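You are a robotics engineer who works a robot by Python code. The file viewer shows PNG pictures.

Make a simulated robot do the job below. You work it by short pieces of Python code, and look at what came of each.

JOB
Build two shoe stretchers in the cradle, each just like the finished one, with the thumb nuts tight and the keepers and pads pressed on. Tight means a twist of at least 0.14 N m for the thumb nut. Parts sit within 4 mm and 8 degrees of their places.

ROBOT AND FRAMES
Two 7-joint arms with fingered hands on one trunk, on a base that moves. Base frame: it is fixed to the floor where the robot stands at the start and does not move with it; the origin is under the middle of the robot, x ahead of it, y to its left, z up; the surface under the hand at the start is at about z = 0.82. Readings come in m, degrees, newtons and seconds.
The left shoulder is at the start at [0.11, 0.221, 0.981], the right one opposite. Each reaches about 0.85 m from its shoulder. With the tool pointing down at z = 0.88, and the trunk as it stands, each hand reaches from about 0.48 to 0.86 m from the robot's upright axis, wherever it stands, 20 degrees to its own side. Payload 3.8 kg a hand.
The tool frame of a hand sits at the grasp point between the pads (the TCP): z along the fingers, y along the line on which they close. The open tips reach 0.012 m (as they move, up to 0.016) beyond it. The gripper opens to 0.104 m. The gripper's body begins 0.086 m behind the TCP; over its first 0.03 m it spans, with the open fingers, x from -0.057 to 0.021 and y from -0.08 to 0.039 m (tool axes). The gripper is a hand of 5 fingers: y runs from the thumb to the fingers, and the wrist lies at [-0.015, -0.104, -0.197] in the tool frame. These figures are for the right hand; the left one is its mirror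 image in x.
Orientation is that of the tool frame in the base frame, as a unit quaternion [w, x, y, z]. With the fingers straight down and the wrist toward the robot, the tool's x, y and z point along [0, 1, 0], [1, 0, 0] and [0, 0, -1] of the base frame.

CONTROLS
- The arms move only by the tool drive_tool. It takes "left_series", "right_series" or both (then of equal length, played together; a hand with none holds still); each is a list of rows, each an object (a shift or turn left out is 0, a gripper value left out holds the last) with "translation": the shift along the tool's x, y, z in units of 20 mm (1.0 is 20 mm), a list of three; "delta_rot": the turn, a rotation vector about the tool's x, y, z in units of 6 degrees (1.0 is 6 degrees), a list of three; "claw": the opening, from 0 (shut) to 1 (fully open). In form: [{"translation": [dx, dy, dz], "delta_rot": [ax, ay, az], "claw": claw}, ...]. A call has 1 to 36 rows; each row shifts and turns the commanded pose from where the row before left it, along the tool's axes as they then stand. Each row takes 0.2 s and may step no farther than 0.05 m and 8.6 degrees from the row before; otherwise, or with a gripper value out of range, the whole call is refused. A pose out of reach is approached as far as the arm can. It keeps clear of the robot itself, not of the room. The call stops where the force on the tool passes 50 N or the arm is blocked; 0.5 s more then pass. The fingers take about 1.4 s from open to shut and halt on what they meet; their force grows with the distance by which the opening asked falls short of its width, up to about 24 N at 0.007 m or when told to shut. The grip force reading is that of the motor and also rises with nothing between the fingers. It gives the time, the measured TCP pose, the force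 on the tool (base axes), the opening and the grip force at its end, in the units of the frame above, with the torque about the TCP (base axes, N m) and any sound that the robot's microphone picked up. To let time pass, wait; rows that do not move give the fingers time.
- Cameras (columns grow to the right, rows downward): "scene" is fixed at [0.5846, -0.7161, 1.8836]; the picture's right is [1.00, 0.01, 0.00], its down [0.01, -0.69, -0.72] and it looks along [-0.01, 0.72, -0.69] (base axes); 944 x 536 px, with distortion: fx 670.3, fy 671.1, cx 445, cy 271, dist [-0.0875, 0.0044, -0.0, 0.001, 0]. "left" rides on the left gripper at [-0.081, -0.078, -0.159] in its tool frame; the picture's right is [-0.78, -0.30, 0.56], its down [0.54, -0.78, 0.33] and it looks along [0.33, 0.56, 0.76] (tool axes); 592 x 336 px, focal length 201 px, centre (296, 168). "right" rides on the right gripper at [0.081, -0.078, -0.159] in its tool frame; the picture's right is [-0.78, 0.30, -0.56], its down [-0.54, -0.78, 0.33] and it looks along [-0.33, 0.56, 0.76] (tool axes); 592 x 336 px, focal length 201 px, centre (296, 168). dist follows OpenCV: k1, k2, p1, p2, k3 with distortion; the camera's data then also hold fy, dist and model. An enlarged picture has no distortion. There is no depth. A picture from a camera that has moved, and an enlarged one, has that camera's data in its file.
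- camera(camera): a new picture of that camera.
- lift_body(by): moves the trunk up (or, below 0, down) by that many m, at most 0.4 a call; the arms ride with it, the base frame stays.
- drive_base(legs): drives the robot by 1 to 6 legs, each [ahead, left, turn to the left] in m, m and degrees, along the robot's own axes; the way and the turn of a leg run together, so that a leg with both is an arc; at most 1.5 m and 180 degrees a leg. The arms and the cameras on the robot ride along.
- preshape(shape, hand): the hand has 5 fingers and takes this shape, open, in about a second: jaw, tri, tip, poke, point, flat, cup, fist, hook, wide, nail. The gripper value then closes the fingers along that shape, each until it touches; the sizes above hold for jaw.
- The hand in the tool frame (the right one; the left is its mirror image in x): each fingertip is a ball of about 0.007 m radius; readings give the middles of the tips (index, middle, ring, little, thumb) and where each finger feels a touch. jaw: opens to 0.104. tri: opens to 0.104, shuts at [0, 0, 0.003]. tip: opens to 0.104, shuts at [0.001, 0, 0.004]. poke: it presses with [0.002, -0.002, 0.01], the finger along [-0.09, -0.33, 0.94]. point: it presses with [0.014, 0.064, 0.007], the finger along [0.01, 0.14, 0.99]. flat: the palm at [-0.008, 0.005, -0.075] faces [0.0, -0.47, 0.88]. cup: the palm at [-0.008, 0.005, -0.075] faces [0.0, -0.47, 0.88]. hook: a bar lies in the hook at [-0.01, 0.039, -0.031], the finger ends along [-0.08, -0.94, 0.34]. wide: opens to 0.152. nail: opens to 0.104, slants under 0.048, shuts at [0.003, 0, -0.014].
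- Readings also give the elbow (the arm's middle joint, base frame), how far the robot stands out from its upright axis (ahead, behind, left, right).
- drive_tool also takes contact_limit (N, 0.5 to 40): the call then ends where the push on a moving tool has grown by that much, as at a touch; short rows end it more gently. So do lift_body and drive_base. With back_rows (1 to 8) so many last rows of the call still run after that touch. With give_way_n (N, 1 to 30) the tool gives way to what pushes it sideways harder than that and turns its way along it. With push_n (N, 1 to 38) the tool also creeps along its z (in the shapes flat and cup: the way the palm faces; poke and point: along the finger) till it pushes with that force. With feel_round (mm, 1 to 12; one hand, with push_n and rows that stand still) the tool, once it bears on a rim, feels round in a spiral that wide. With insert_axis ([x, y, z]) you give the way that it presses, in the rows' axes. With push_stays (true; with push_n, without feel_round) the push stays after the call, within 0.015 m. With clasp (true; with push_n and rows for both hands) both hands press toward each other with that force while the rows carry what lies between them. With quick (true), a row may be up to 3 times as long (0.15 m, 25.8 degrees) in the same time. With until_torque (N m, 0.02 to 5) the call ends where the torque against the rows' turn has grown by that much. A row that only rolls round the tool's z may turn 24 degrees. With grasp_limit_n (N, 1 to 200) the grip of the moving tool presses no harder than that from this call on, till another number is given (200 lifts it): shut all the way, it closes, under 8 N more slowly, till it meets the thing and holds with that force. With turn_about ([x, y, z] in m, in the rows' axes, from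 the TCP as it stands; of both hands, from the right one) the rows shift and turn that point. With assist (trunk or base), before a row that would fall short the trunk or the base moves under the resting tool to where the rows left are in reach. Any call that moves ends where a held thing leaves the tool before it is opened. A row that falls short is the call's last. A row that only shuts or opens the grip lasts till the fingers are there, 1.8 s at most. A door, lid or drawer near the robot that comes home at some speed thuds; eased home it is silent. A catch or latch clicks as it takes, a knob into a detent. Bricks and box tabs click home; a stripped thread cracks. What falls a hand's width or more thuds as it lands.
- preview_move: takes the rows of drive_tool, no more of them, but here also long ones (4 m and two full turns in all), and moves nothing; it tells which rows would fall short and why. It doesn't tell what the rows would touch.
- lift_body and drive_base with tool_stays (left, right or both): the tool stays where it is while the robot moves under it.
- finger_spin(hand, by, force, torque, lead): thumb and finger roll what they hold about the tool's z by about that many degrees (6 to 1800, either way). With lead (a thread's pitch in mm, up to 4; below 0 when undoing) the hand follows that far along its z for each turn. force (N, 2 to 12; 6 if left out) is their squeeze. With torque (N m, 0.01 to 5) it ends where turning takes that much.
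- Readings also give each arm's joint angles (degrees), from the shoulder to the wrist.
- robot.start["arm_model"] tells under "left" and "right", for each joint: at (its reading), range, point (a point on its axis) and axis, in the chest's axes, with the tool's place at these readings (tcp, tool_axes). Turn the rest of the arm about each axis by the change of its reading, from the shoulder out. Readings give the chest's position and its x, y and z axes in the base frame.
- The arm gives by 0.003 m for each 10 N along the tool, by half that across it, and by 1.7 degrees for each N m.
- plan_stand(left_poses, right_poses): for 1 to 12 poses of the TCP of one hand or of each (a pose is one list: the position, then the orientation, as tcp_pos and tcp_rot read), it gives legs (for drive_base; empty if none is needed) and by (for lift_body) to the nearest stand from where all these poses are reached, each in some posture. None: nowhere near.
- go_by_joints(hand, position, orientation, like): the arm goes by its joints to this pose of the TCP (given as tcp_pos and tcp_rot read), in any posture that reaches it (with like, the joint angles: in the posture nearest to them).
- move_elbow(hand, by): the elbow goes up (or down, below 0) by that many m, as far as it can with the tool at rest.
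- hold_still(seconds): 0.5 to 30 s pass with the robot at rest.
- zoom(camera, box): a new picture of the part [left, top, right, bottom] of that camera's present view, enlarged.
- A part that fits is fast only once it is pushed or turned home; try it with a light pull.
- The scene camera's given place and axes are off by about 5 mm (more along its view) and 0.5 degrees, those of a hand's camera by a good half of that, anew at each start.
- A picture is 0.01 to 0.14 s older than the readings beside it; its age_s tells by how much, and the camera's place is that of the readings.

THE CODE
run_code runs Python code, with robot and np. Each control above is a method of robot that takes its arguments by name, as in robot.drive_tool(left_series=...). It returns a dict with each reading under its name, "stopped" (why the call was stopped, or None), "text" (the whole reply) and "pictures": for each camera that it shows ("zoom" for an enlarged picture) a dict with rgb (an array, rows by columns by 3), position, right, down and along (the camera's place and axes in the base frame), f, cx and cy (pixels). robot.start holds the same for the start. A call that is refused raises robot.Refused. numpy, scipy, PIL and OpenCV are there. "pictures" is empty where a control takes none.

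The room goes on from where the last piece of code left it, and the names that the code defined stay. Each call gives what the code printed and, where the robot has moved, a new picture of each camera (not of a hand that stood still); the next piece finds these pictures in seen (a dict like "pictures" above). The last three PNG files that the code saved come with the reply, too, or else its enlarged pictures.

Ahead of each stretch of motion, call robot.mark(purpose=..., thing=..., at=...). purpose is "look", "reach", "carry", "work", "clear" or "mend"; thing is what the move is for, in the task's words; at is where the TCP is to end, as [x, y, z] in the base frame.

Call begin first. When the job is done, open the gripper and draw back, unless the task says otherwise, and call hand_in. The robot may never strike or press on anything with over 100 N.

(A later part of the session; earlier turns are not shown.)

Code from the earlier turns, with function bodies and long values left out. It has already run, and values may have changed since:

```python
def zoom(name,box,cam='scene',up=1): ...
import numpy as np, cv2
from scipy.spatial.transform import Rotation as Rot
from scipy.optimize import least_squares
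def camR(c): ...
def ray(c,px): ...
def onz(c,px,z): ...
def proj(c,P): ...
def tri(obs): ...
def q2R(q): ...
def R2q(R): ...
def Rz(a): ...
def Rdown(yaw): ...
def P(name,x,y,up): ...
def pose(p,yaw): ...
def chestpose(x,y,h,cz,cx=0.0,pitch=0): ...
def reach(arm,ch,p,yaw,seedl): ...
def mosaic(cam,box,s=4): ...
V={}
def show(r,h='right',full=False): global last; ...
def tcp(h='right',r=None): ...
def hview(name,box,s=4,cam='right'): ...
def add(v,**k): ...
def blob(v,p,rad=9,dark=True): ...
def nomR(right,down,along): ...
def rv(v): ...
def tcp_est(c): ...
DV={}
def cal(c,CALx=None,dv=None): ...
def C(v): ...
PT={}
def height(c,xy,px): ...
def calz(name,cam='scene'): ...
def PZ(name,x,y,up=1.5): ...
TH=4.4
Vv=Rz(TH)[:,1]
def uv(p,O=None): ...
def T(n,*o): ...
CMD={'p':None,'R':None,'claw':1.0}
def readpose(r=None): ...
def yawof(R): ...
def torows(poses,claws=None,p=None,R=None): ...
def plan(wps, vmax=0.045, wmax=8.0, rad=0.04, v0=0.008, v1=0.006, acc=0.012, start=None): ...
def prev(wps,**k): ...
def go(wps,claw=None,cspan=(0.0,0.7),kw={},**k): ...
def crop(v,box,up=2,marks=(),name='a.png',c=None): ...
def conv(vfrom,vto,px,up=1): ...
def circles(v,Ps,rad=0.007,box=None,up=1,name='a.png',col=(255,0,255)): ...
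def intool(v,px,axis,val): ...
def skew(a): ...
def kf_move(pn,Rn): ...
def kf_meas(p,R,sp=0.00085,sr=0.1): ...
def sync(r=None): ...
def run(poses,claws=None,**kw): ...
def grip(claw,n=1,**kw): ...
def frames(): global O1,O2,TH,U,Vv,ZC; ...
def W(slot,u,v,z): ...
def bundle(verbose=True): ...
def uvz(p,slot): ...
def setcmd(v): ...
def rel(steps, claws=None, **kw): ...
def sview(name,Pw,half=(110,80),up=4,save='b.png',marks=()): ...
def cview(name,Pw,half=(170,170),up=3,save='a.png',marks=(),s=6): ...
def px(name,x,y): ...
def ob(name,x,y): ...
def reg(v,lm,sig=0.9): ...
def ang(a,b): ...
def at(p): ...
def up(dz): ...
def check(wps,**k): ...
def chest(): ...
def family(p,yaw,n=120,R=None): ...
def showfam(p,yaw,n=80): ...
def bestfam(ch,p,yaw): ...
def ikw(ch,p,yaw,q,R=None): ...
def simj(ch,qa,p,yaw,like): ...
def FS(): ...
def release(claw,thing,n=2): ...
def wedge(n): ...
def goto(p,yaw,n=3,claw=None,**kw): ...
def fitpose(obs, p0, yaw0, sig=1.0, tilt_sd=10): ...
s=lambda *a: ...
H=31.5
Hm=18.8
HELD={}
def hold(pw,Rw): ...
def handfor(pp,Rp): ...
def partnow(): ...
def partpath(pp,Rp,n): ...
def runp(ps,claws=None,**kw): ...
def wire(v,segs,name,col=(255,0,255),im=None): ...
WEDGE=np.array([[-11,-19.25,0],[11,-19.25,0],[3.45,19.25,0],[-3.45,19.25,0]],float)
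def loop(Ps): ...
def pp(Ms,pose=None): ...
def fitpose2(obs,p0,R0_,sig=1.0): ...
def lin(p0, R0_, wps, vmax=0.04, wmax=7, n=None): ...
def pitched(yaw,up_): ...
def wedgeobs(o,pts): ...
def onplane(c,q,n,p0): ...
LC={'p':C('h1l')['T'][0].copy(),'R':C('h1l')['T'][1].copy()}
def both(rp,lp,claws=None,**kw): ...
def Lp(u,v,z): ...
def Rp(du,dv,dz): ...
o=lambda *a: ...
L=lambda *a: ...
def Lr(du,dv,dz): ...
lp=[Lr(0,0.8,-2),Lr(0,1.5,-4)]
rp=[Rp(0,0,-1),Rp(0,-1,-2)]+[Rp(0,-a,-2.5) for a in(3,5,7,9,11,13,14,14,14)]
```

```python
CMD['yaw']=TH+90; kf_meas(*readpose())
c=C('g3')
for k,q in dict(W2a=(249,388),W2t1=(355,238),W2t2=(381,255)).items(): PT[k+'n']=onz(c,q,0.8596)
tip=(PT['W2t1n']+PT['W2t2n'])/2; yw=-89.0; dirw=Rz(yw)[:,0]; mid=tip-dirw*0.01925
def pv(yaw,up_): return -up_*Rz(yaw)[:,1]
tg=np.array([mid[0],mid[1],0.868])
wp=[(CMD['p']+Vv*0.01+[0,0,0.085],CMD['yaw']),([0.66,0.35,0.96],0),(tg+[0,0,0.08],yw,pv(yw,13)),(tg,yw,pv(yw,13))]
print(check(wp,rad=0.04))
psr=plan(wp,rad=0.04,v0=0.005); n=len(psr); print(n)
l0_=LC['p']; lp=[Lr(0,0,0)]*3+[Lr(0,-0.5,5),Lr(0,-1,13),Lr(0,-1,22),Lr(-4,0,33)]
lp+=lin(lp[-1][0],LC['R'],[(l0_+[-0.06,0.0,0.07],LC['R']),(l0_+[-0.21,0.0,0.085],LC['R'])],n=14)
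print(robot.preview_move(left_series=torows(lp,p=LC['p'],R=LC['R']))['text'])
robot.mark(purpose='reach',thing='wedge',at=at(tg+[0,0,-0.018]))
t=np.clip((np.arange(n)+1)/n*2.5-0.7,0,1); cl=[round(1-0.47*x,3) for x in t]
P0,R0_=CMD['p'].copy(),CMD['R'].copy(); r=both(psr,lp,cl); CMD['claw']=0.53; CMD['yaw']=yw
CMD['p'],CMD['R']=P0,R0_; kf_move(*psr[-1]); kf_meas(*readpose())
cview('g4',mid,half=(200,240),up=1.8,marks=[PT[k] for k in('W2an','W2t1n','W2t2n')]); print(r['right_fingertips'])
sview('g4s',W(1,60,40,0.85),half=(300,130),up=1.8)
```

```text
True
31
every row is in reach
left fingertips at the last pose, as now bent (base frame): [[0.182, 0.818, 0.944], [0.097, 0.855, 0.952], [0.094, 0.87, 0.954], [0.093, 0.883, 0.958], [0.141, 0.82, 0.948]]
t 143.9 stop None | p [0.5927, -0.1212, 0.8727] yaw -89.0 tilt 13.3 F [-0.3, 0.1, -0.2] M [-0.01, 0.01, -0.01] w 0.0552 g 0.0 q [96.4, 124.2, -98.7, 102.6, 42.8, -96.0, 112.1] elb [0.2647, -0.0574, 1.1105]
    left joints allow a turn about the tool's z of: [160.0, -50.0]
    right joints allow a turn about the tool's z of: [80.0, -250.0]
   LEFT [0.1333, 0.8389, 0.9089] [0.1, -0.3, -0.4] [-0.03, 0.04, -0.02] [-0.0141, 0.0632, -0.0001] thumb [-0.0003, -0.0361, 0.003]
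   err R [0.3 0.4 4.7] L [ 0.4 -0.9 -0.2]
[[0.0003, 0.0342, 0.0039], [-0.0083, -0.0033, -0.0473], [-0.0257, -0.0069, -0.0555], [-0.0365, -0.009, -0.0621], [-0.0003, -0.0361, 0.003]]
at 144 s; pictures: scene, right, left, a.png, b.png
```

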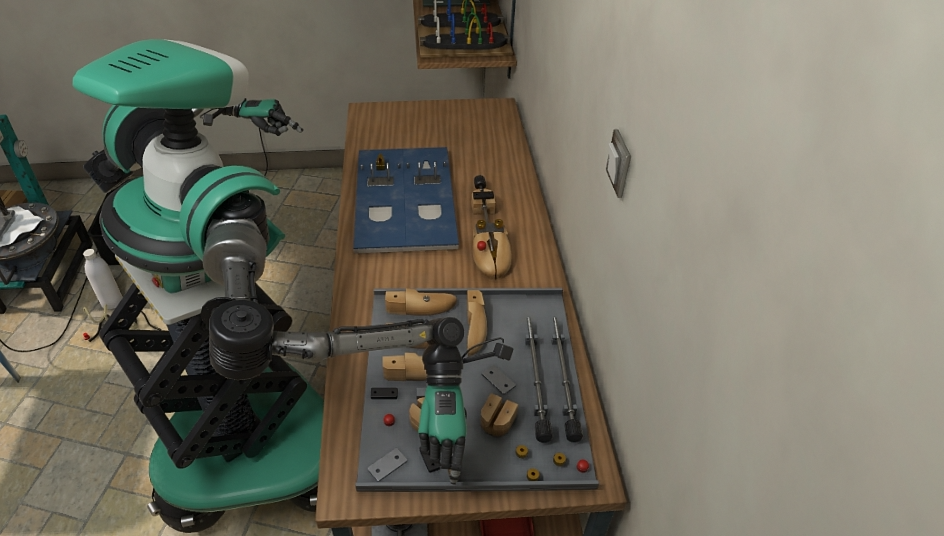

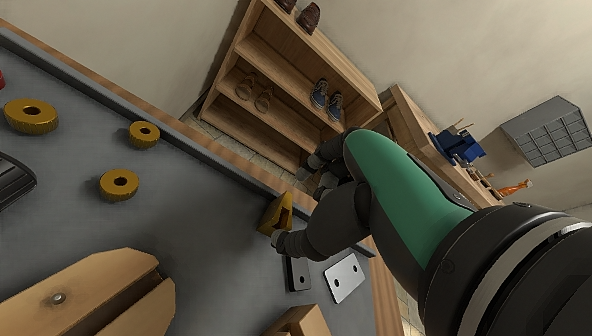

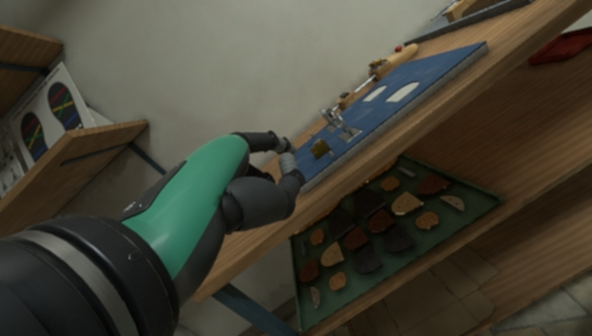

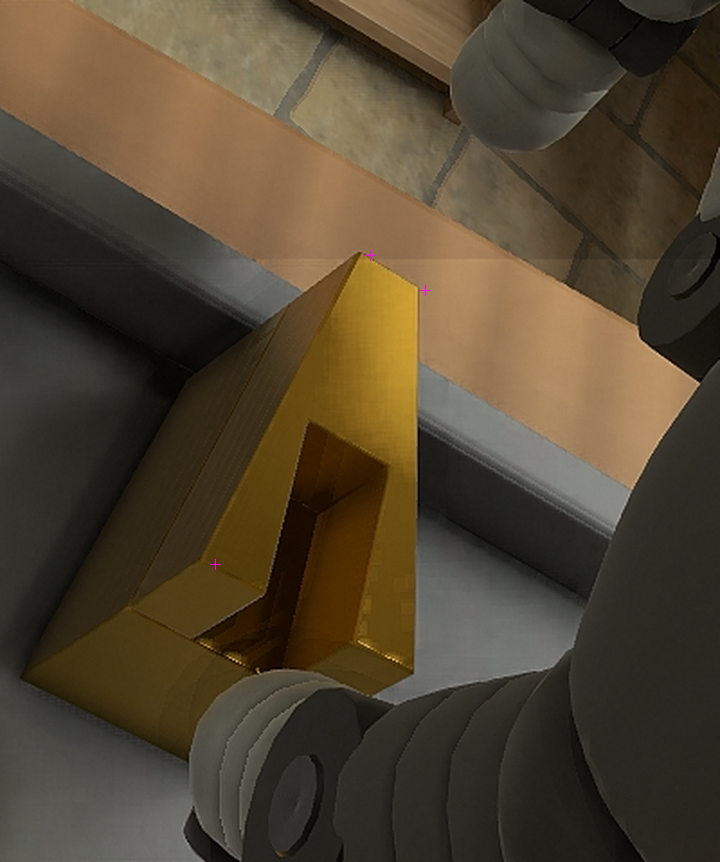

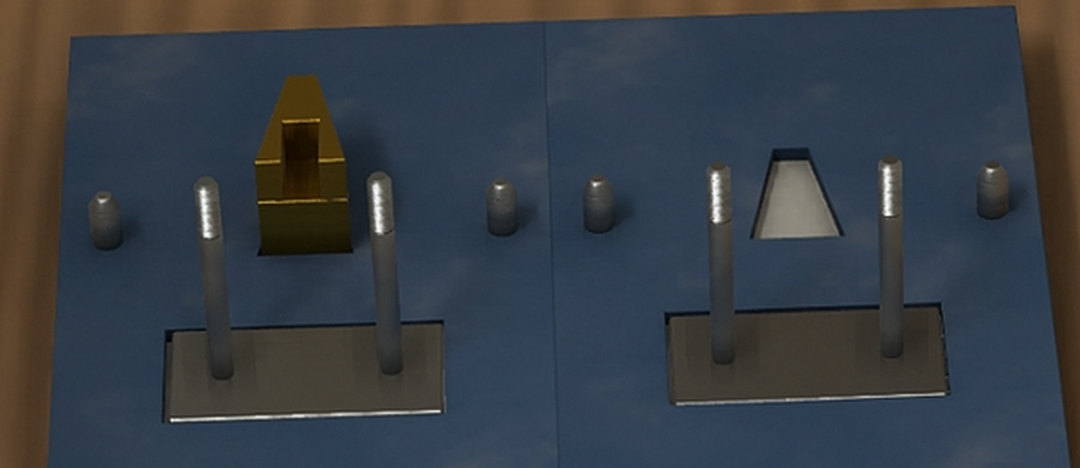

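```python
o=lambda *a:ob('g4',*a)
obsw=wedgeobs(o,[(187,380),None,(361,252),(419,287),(21,677),(133,606),(202,560),(309,422)])+[((11,-19.25,H),o(414,672))]
pw,Rw=fitpose2(obsw,np.array([mid[0],mid[1],0.828]),Rz(yw-90)); print(pw,Rot.from_matrix(Rz(yw-90).T@Rw).as_rotvec(degrees=True))
setcmd('g4'); print(CMD['p'],readpose()[0])
# put the fitted wedge on the tray's known height along the line of sight
cpos=C('g4')['position']; pw=cpos+(pw-cpos)*(0.8281-cpos[2])/(pw[2]-cpos[2]); yw=float(np.degrees(np.arctan2(Rw[1,1],Rw[0,1]))); print(pw,yw)
Rh=pitched(yw,13); pin=pw+[0,0,0.019]; tg=pin-Rh@np.array([0,-0.0008,0.0035])
p0=CMD['p'].copy(); ps=[(np.r_[(p0+(tg-p0)*min(1,a*1.8))[:2],p0[2]+(tg[2]-p0[2])*a],Rh) for a in(0.15,0.4,0.7,0.9,1)]
r=runp(ps); r=grip(0.25,n=2,grasp_limit_n=8)
cview('g5',mid,half=(200,240),up=1.5,marks=pp(WEDGE+[0,0,H],(pw,Rz(yw-90))))
```

```text
res [0.8 1.  0.9 0.7 3.5 2.9 2.6 1.1] sd [0.3 0.4 0.5] [0.2 0.3 0.2]
[ 0.5942 -0.1202  0.8293] [-0.1301  0.683   0.342 ]
[ 0.593  -0.1212  0.8727] [ 0.5927 -0.1212  0.8727]
[ 0.5937 -0.121   0.8281] -88.65725398886374
t 145.3 stop None | p [0.5952, -0.1214, 0.8487] yaw -89.0 tilt 12.7 F [-0.4, 1.1, 0.2] M [0.0, 0.01, 0.02] w 0.0552 g 0.0 q [97.8, 123.1, -102.8, 101.2, 42.2, -93.9, 114.0] elb [0.2665, -0.0565, 1.1072]
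    right joints allow a turn about the tool's z of: [80.0, -80.0]
    read-cmd mm [ 1.5 -0.4 -2. ] deg [ 0.26 -0.11 -0.29]
t 146.8 stop None | p [0.5952, -0.1213, 0.8487] yaw -88.9 tilt 12.7 F [0.9, 0.6, 1.1] M [0.05, 0.02, -0.03] w 0.0348 g 7.4 q [97.8, 123.2, -102.7, 101.2, 42.3, -93.9, 114.0] elb [0.2665, -0.0565, 1.1072]
    left_mean force: [0.06, 0.14, 0.11]
    right_mean force: [-0.07, 0.54, 0.1]
    right_touch: [[-0.0001, 0.0196, 0.0034], -, -, -, [-0.0004, -0.021, 0.0042]]
    right joints allow a turn about the tool's z of: [80.0, -80.0]
    tips [-0.0004, 0.0239, 0.0047] [-0.0003, -0.0271, 0.0028]
at 147 s; pictures: scene, right, a.png
```

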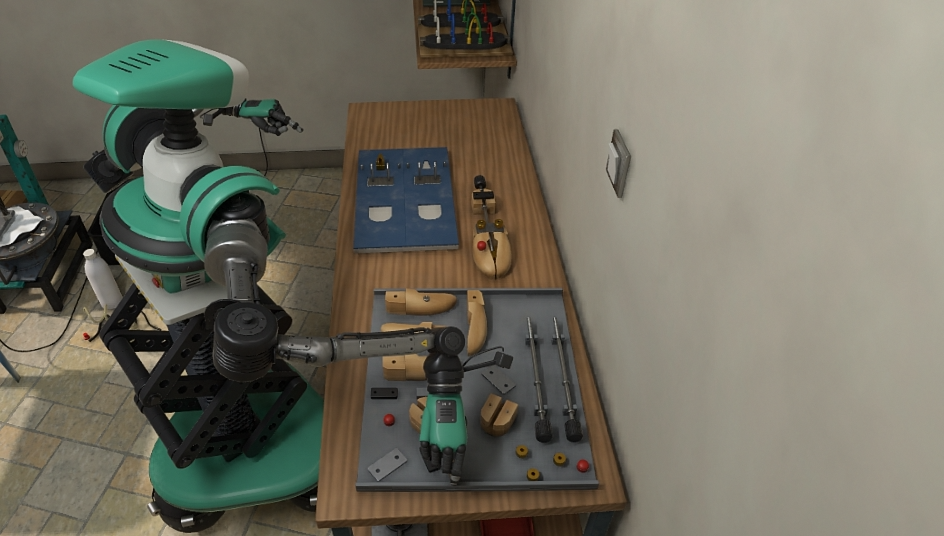

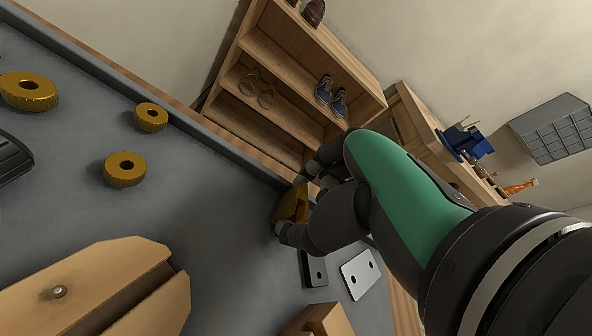

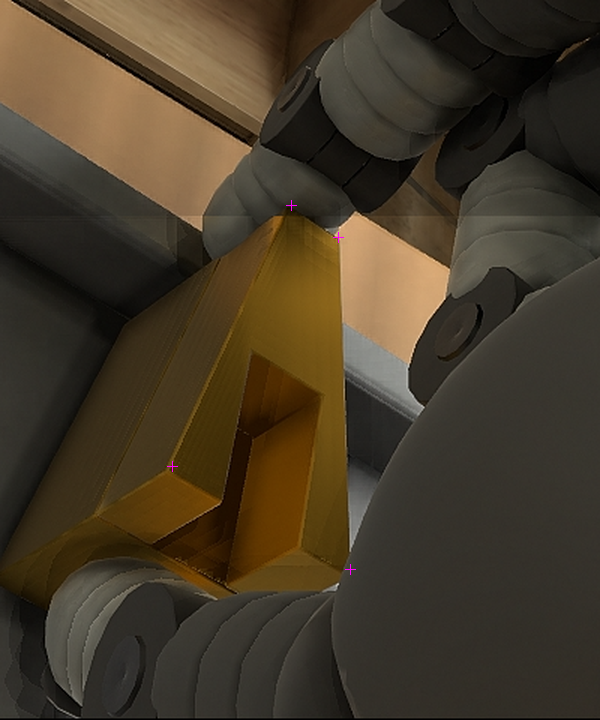

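```python
hold(pw,Rz(yw-90)); ph,Rh=handfor(W(2,0,70.5,ZC+0.005),Rz(TH)); yh=TH+90; tv=Rot.from_matrix(Rh@Rdown(yh).T).as_rotvec(degrees=True)
wp=[(CMD['p']+[0,0.004,0.085],CMD['yaw'],pv(CMD['yaw'],13)),([0.67,0.35,0.955],0,pv(0,13)),(ph+[0,0,0.085],yh,tv),(ph,yh,tv)]
if check(wp,rad=0.04):
    robot.mark(purpose='carry',thing='wedge',at=at(ph+[0,0,-0.009]))
    r=go(wp,rad=0.04)
    cview('i1',W(2,0,70,0.855),half=(200,240),up=2,marks=[PT[k] for k in('w2SW','w2NW','w2SE')]); sview('i1s',W(2,0,70,0.855),half=(90,70),up=4)
```

```text
t 154.1 stop None | p [0.5159, 0.8117, 0.8663] yaw 94.2 tilt 12.9 F [0.2, 0.4, -1.8] M [0.01, -0.01, 0.03] w 0.0343 g 8.3 q [87.5, 22.0, -77.8, 61.1, 92.0, -42.3, -21.6] elb [0.4564, 0.3519, 1.0422]
    right_touch: [[0.0004, 0.019, 0.0027], -, -, -, [-0.0003, -0.0217, 0.0039]]
    right joints allow a turn about the tool's z of: [120.0, -30.0]
    read-cmd mm [-1.7 -2.  -0.4] deg [-0.05 -0.05  0.01]
at 154 s; pictures: scene, right, a.png, b.png
```

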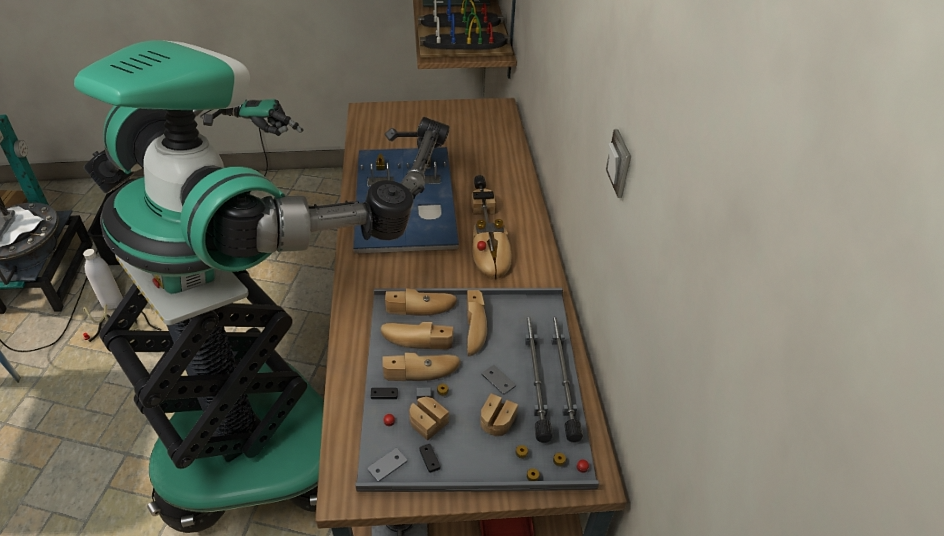

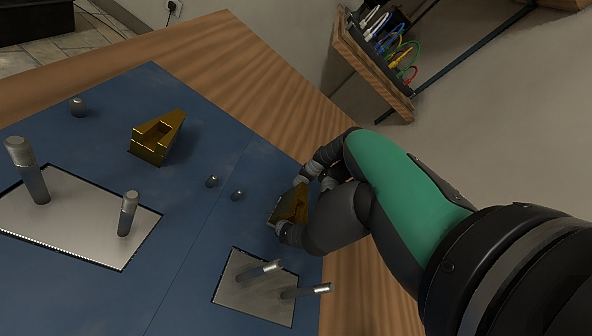

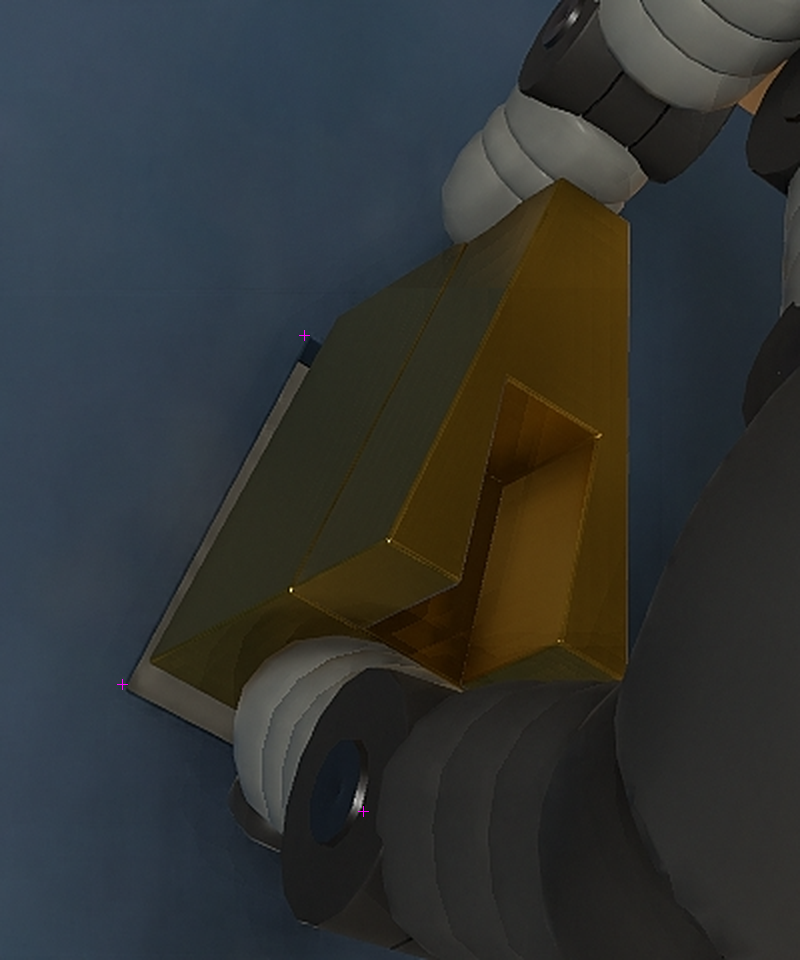

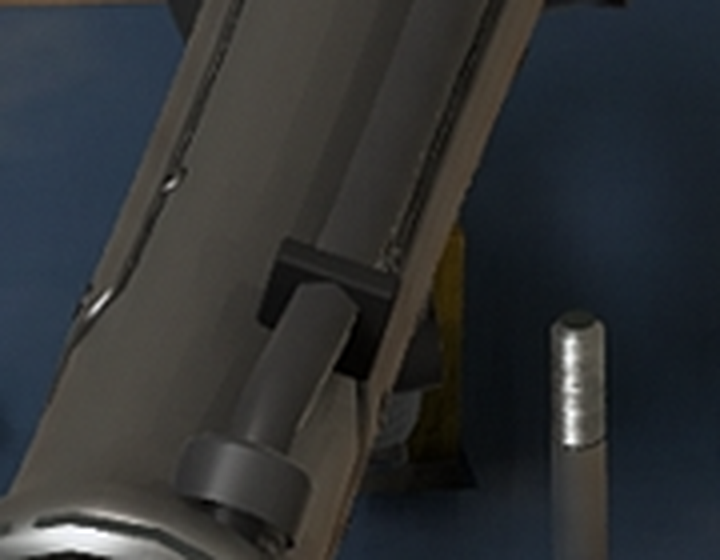

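```python
def fitjoint(lms,pobs,p0,R0_,sig=1.0,rot_sd=None):
    # lms: (view, world point or name, pixel); pobs: (view, model point in mm, pixel); pixels are those of the saved crop
    hv=sorted({v for v,_,_ in lms+pobs if V[v]['cam']!='scene'})
    def un(x): return p0+x[:3],rv(x[3:6])@R0_,{v:x[6+6*i:12+6*i] for i,v in enumerate(hv)}
    def f(x):
        p,R,dv=un(x); cs={v:cal(V[v],None,dv.get(v)) for v in {v for v,_,_ in lms+pobs}}; r=[]
        for v,k,q in lms: r.append((proj(cs[v],PT[k] if isinstance(k,str) else k)[0]-px(v,*q))/sig)
        for v,m,q in pobs: r.append((proj(cs[v],p+R@(np.array(m)/1000))[0]-px(v,*q))/sig)
        r.append(x[:3]/0.02); r.append(x[3:6]/np.radians(rot_sd if rot_sd is not None else 30))
        for v in hv: r.append(dv[v]/np.r_[[0.0007]*3,[np.radians(0.1)]*3])
        return np.concatenate(r)
    s=least_squares(f,np.zeros(6+6*len(hv)),x_scale=1e-3); p,R,dv=un(s.x); DV.update(dv); sd=np.sqrt(np.diag(np.linalg.inv(s.jac.T@s.jac))); n=len(lms)+len(pobs)
    print('res',(np.linalg.norm(s.fun[:2*n].reshape(-1,2),axis=1)*sig).round(1),'sd',(sd[:3]*1000).round(1),np.degrees(sd[3:6]).round(1),'dv',[(dv[v][:3]*1000).round(1) for v in hv],'rot',Rot.from_matrix(Rz(TH).T@R).as_rotvec(degrees=True).round(1))
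    return p,R
def wob(v,pts): return [(v,m,q) for m,q in zip([(-3.45,19.25,0),(-3.45,19.25,Hm),(-3.45,19.25,H),(3.45,19.25,H),(-11,-19.25,0),(-11,-19.25,Hm),(-11,-19.25,H),(-4.95,-1.2,H),(4.95,-1.2,H)],pts) if q]
pw,Rw=fitjoint([('i1','w2SW',(124,687)),('i1','w2NW',(310,335))],wob('i1',[(339,316),None,(560,178),(631,221),(149,661),(291,590),(389,541),(507,376),(599,436)])+[('i1s',(11,-19.25,H),(466,228)),('i1s',(11,-19.25,0),(463,457))],W(2,0,70,ZC+0.005),Rz(TH))
print(uvz(pw,2)); setcmd('i1'); hold(pw,Rw)
r=runp(partpath(W(2,0,70.5,ZC+0.001),Rz(TH),3))
cview('i2',W(2,-3,66,0.848),half=(150,170),up=2.5,marks=[PT[k] for k in('w2SW','w2NW','w2SE')]); sview('i2s',W(2,0,70,0.855),half=(90,70),up=4,marks=pp([(11,-19.25,0),(11,-19.25,H)]))
```

```text
res [0.4 1.7 0.5 2.2 2.4 1.5 1.8 1.3 2.  0.9 2.1 1.9] sd [0.2 0.4 0.4] [0.2 0.3 0.2] dv [array([-0.1,  0.3, -0.4])] rot [3.1 2.  0.3]
[-1.7 70.2  5.4]
t 155.2 stop None | p [0.5183, 0.8154, 0.8623] yaw 94.3 tilt 9.7 F [0.6, 0.2, -1.9] M [0.02, 0.0, -0.03] w 0.0342 g 8.0 q [89.0, 19.9, -79.4, 58.8, 89.8, -44.3, -20.2] elb [0.4511, 0.3624, 1.0498]
    right_touch: [[-0.0001, 0.0192, 0.0026], -, -, -, [-0.0002, -0.0205, 0.0039]]
    right joints allow a turn about the tool's z of: [110.0, -30.0]
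    read-cmd mm [1.1 1.4 0.8] deg [-0.07  0.28  0.12]
at 155 s; pictures: scene, right, a.png, b.png
```

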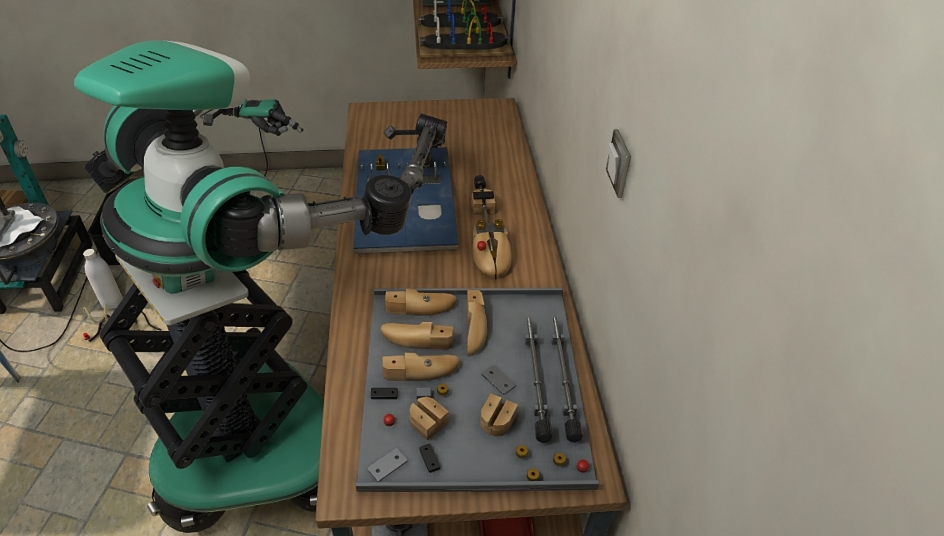

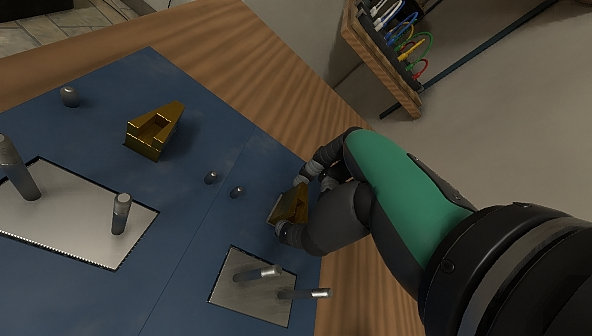

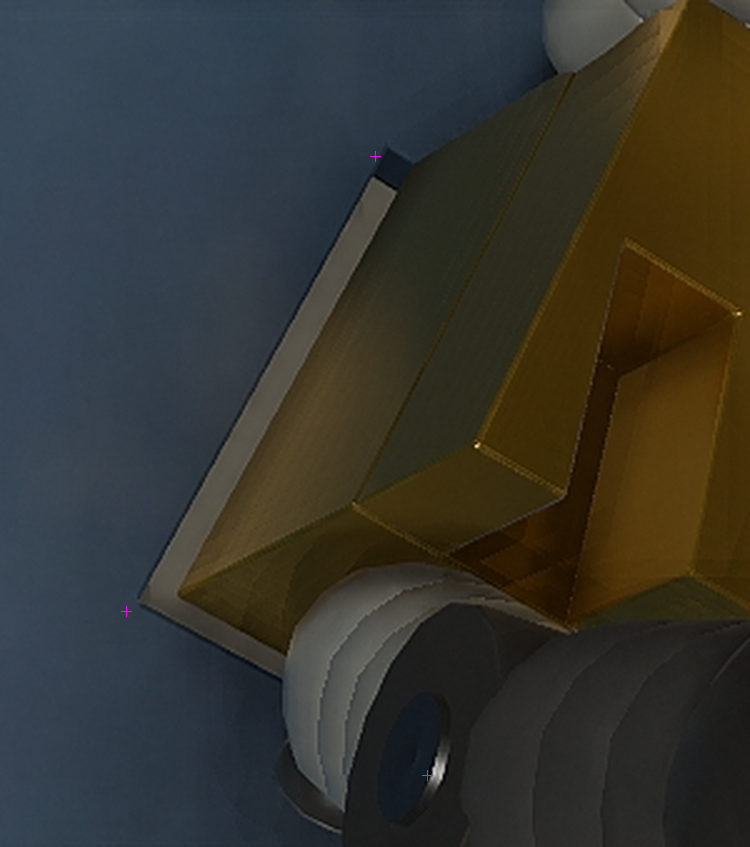

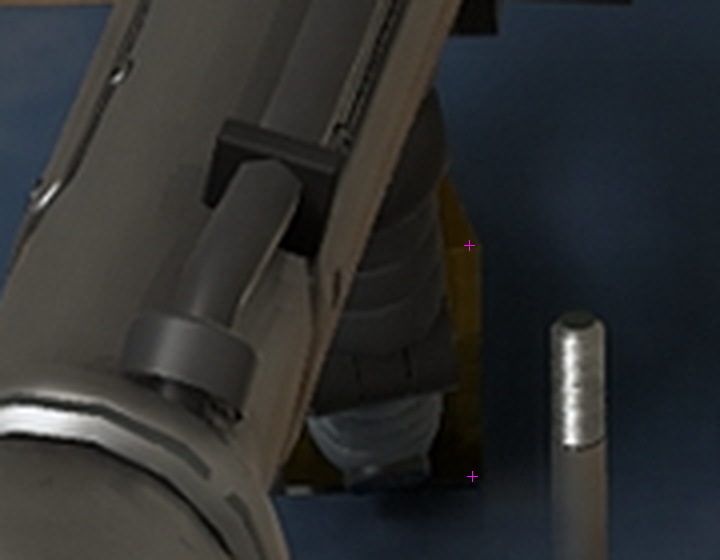

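```python
pw,Rw=fitjoint([('i2','w2SW',(138,599)),('i2','w2NW',(388,144))],wob('i2',[(414,164),None,None,None,(177,594),(355,505),(478,445),(626,240),(739,313)])+[('i2s',(11,-19.25,H),(481,246)),('i2s',(11,-19.25,0),(481,487))],W(2,0,70,ZC+0.001),Rz(TH),rot_sd=1)
print(uvz(pw,2)); setcmd('i2'); hold(pw,Rw)
z0=pw[2]; ps=[handfor(W(2,0.1,70.5,z),Rw) for z in(max(z0,ZC+0.0008),max(z0,ZC+0.0008),ZC-0.0007,ZC-0.0023,ZC-0.0036)]
r=runp(ps)
cview('i3',W(2,-3,66,0.848),half=(150,170),up=2,marks=[PT[k] for k in('w2SW','w2NW','w2SE')]); sview('i3s',W(2,0,70,0.855),half=(90,70),up=3,marks=pp([(11,-19.25,H)]))
```

```text
res [0.4 0.9 0.4 1.3 1.8 1.5 2.1 1.1 1.2 1.2] sd [0.2 0.4 0.4] [0.2 0.3 0.3] dv [array([-0.1, -0.6, -0.9])] rot [-0.1  0.8 -0.2]
[ 1.3 71.4  0. ]
t 156.4 stop None | p [0.5176, 0.8124, 0.8573] yaw 94.2 tilt 9.7 F [0.1, -0.3, -2.4] M [0.01, -0.03, 0.02] w 0.0337 g 8.1 q [88.6, 20.2, -79.5, 59.3, 89.5, -43.9, -19.9] elb [0.4526, 0.3592, 1.0484]
    right_touch: [[0.0, 0.0186, 0.0039], -, -, -, [0.0002, -0.0201, 0.0032]]
    right joints allow a turn about the tool's z of: [110.0, -30.0]
    read-cmd mm [ 0.4 -1.3 -0.1] deg [-0.01  0.07 -0.06]
at 156 s; pictures: scene, right, a.png, b.png
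```

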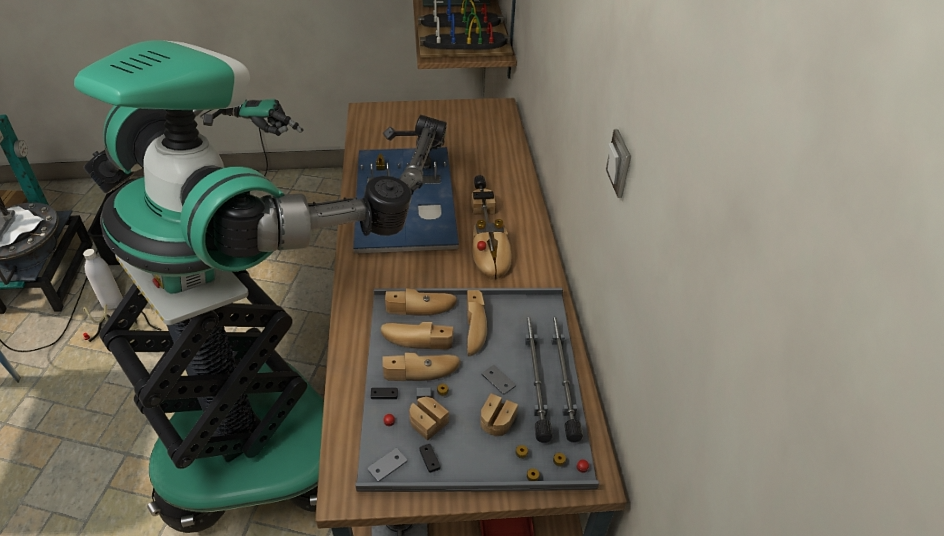

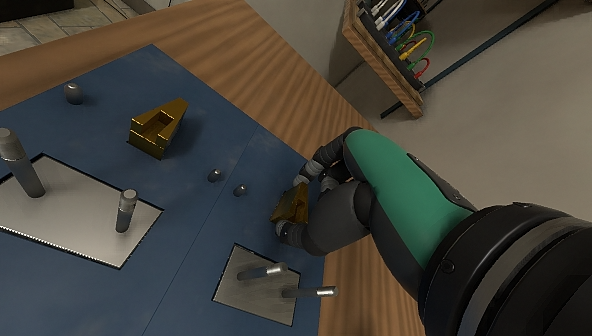

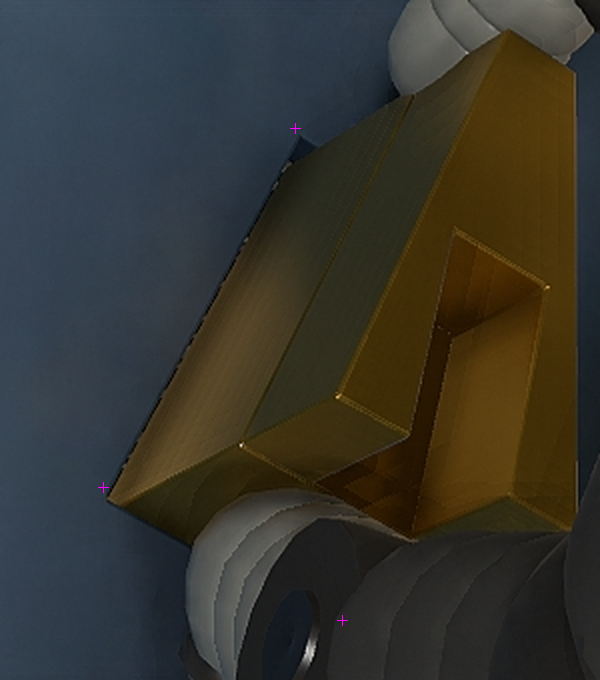

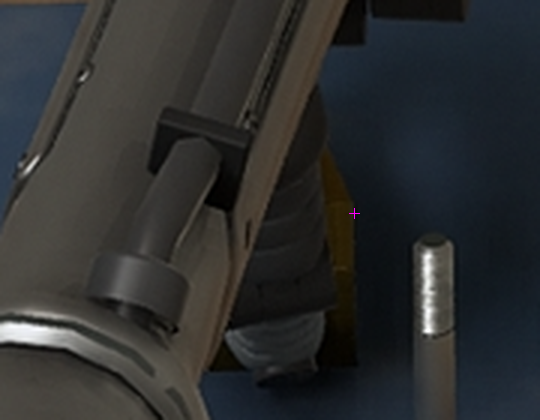

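```python
def release(claw,thing):
    robot.mark(purpose='clear',thing=thing,at=at(CMD['p']+[0,0,0.05]))
    r=robot.drive_tool(right_series=[{'claw':float(claw)}]); CMD['claw']=claw; show(r); return 'right_touch' not in r and not r['stopped']
def heelpose(n):
    a,b=PT[n+'ca'],PT[n+'cb']; ya=ang(a,b); yp=ang(PT[n+'pa'],PT[n+'pb']); m=(a+b)/2; print(ya,yp,np.linalg.norm(a-b),Rz(ya).T@((PT[n+'pa']+PT[n+'pb'])/2-m)); return np.array([m[0],m[1],0.8281]),ya
free=release(0.50,'wedge')
ph,yh=heelpose('h2'); print(heelpose('h1'))
tg=ph+Rz(yh)@[0,-0.027,0]; tg[2]=0.8595
wp=[(CMD['p']+[0,0,0.085],CMD['yaw'],pv(CMD['yaw'],8)),([0.68,0.36,0.955],25),(tg+[0,0,0.085],yh),(tg,yh)]
if free and check(wp,rad=0.04):
    robot.mark(purpose='reach',thing='heel block',at=at(tg))
    r=go(wp,rad=0.04,claw=0.72,cspan=(0.25,0.6))
    cview('j1',tg,half=(260,280),up=1.5,marks=[PT['h2'+k] for k in('ca','cb','pa','pb')])
    sview('j1s',W(1,60,40,0.85),half=(300,130),up=1.5)
```

```text
t 158.1 stop None | p [0.5177, 0.8127, 0.8573] yaw 94.2 tilt 9.7 F [-0.2, -0.1, 0.3] M [-0.02, 0.01, 0.03] w 0.0515 g 0.0 q [88.6, 20.0, -79.5, 59.1, 89.5, -44.0, -20.0] elb [0.4526, 0.3592, 1.0484]
    left_mean force: [-0.01, 0.28, -0.3]
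    right_mean force: [0.13, 0.11, -0.11]
    right_touch: [-, -, -, -, [0.0042, -0.0379, 0.011]]
    right joints allow a turn about the tool's z of: [110.0, -30.0]
-26.450420139051104 -26.688826841152636 0.05500887817241968 [-0.0004 -0.0254  0.0068]
-133.8964688085824 -134.20810750318296 0.05539013797099421 [-0.0001 -0.0259  0.0067]
(array([ 0.5657, -0.033 ,  0.8281]), -133.8964688085824)
at 158 s; pictures: scene, right
```

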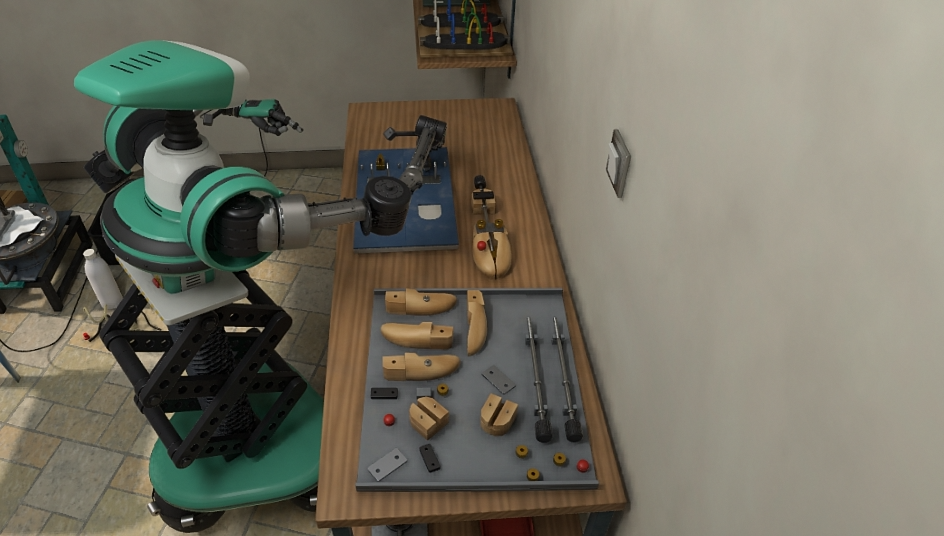

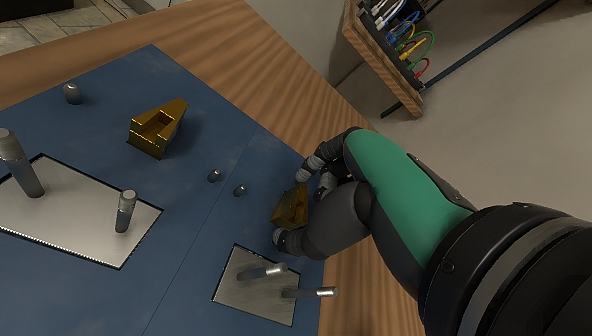

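```python
if check(wp,rad=0.04):
    robot.mark(purpose='reach',thing='heel block',at=at(tg))
    r=go(wp,rad=0.04,claw=0.72,cspan=(0.25,0.6))
    cview('j1',tg,half=(260,280),up=1.5,marks=[PT['h2'+k] for k in('ca','cb','pa','pb')])
    sview('j1s',W(1,60,40,0.85),half=(300,130),up=1.5)
```

```text
t 164.4 stop None | p [0.6753, -0.0058, 0.8572] yaw -26.1 tilt 0.2 F [-1.1, -0.1, -0.1] M [0.03, -0.02, 0.02] w 0.0766 g 0.0 q [100.3, 124.9, -97.8, 103.2, 57.6, -58.2, 57.6] elb [0.2606, -0.0593, 1.1016]
    right joints allow a turn about the tool's z of: [140.0, -130.0]
    read-cmd mm [-1.7  0.1 -2.3] deg [ 0.12 -0.19  0.3 ]
at 164 s; pictures: scene, right, a.png, b.png
```

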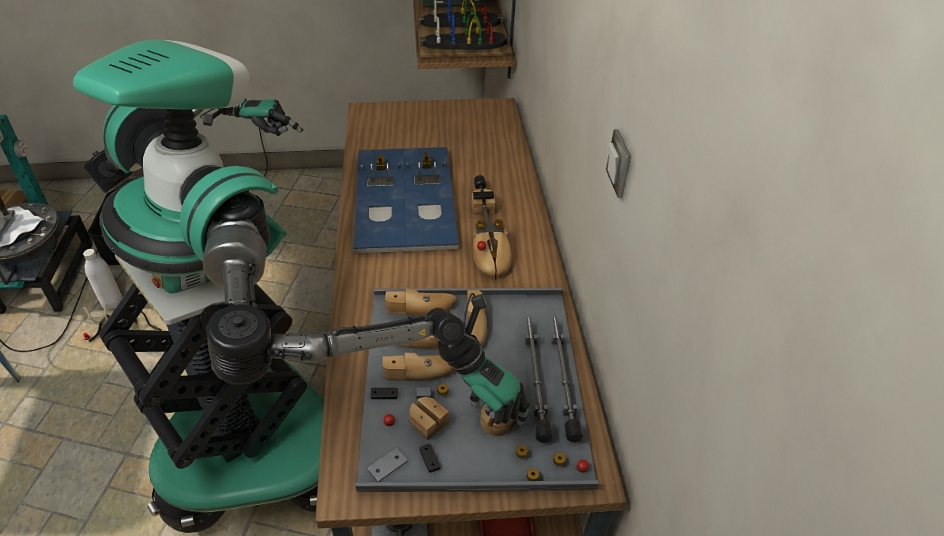

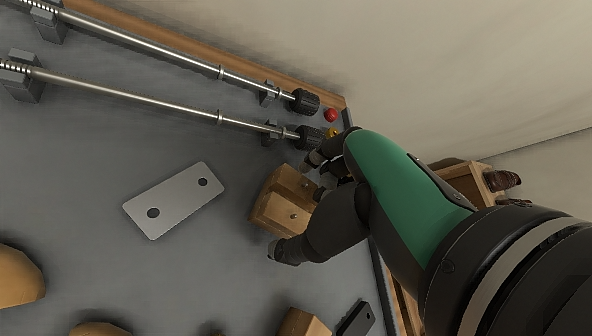

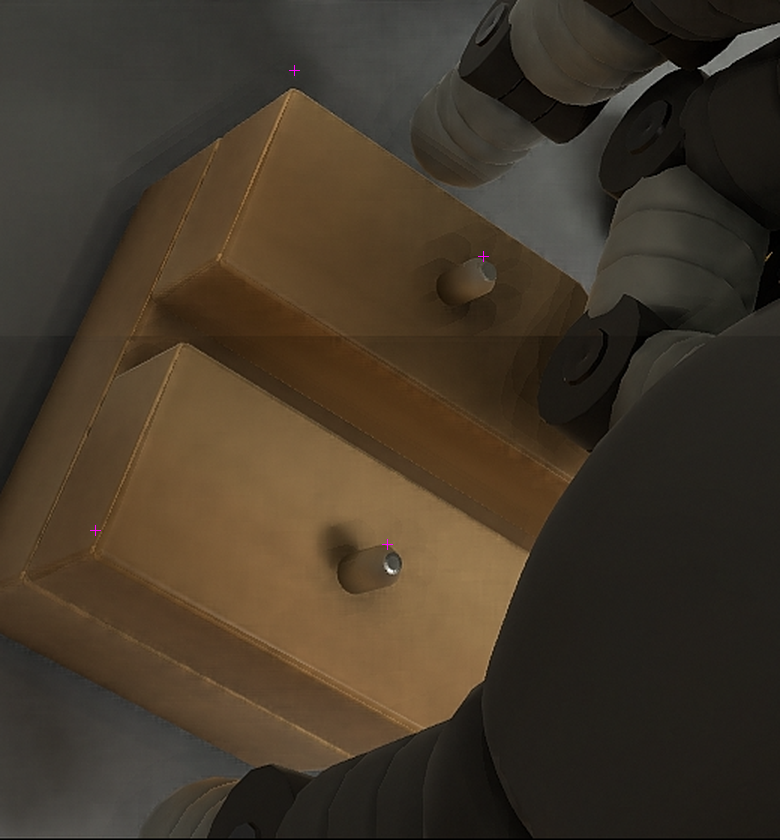

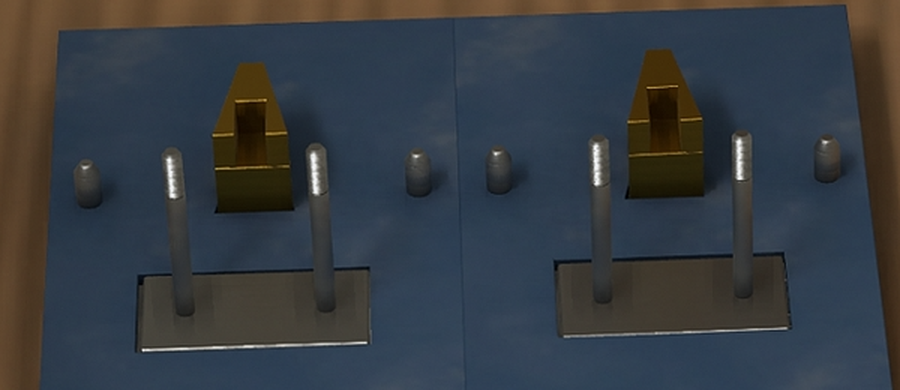

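```python
HH=35.5
reg('j1',[('h2ca',px('j1',94,552)),('h2cb',px('j1',293,88)),('h2pa',px('j1',393,564)),('h2pb',px('j1',488,271))]); setcmd('j1')
c=C('j1'); 
for nm,q,z in[('slotW',(183,343),0.8636),('slotE',(220,259),0.8636)]: print(nm,(Rz(yh).T@(onz(c,px('j1',*q),z)-ph)*1000).round(1))
print('mid',height(c,PT['h2cb'],px('j1',219,138)),height(c,PT['h2ca'],px('j1',25,578)),'bottom',height(c,PT['h2cb'],px('j1',146,188)))
hold(ph,Rz(yh)); print(HELD['t'])
r=grip(0.35,n=2,grasp_limit_n=12)
hp,Rh=handfor(W(2,0,-108.6,ZC+0.005),Rz(TH))
wp=[up(0.075),([0.63,0.33,0.945],-5),(hp+[0,0,0.07],TH),(hp,TH)]
if 'right_touch' in r and check(wp,rad=0.045):
    robot.mark(purpose='carry',thing='heel block',at=at(hp+[0,0,-0.009]))
    r=go(wp,rad=0.045)
    cview('j2',W(2,0,-125,0.86),half=(260,280),up=1.7,marks=[PT[k] for k in('h2NW','h2NE')]); sview('j2s',W(2,0,-138,0.86),half=(120,110),up=3.5)
```

```text
reg j1 [ 2.  -0.2 -0.5] [ 0.03 -0.05 -0.08] res [ 1.6 -0.3  1.3 -1.5 -1.8  0.3 -1.2  1.2]
slotW [-5.2  0.1 35.5]
slotE [ 4.9  0.  35.5]
mid 0.8470774776956402 0.8475506161322717 bottom 0.8286264486737235
[ 0.0265 -0.      0.0284]
t 165.9 stop None | p [0.6753, -0.0059, 0.857] yaw -26.1 tilt 0.2 F [0.1, -0.5, -0.3] M [-0.01, 0.0, 0.01] w 0.0487 g 11.9 q [100.3, 125.0, -97.9, 103.2, 57.6, -58.2, 57.6] elb [0.2606, -0.0593, 1.1016]
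    left_mean force: [0.01, -0.17, -0.07]
    right_mean force: [0.09, 0.26, -0.17]
    right_touch: [[-0.0008, 0.0272, 0.0034], -, -, -, [-0.0002, -0.0294, 0.0034]]
    right joints allow a turn about the tool's z of: [140.0, -130.0]
    tips [-0.0015, 0.0318, 0.004] [-0.0001, -0.0353, 0.0036]
t 170.6 stop None | p [0.5351, 0.6094, 0.8741] yaw 4.1 tilt 0.1 F [0.7, -0.3, -1.1] M [0.0, 0.01, 0.01] w 0.0486 g 12.8 q [94.7, 40.9, -87.8, 103.5, 48.3, -95.8, 99.0] elb [0.4867, 0.263, 1.0753]
    right_touch: [[0.0004, 0.0262, 0.0035], -, -, -, [-0.001, -0.0295, 0.003]]
    right joints allow a turn about the tool's z of: [100.0, -230.0]
    read-cmd mm [1.8 0.9 1.3] deg [-0.08 -0.08 -0.18]
at 171 s; pictures: scene, right, a.png, b.png
```

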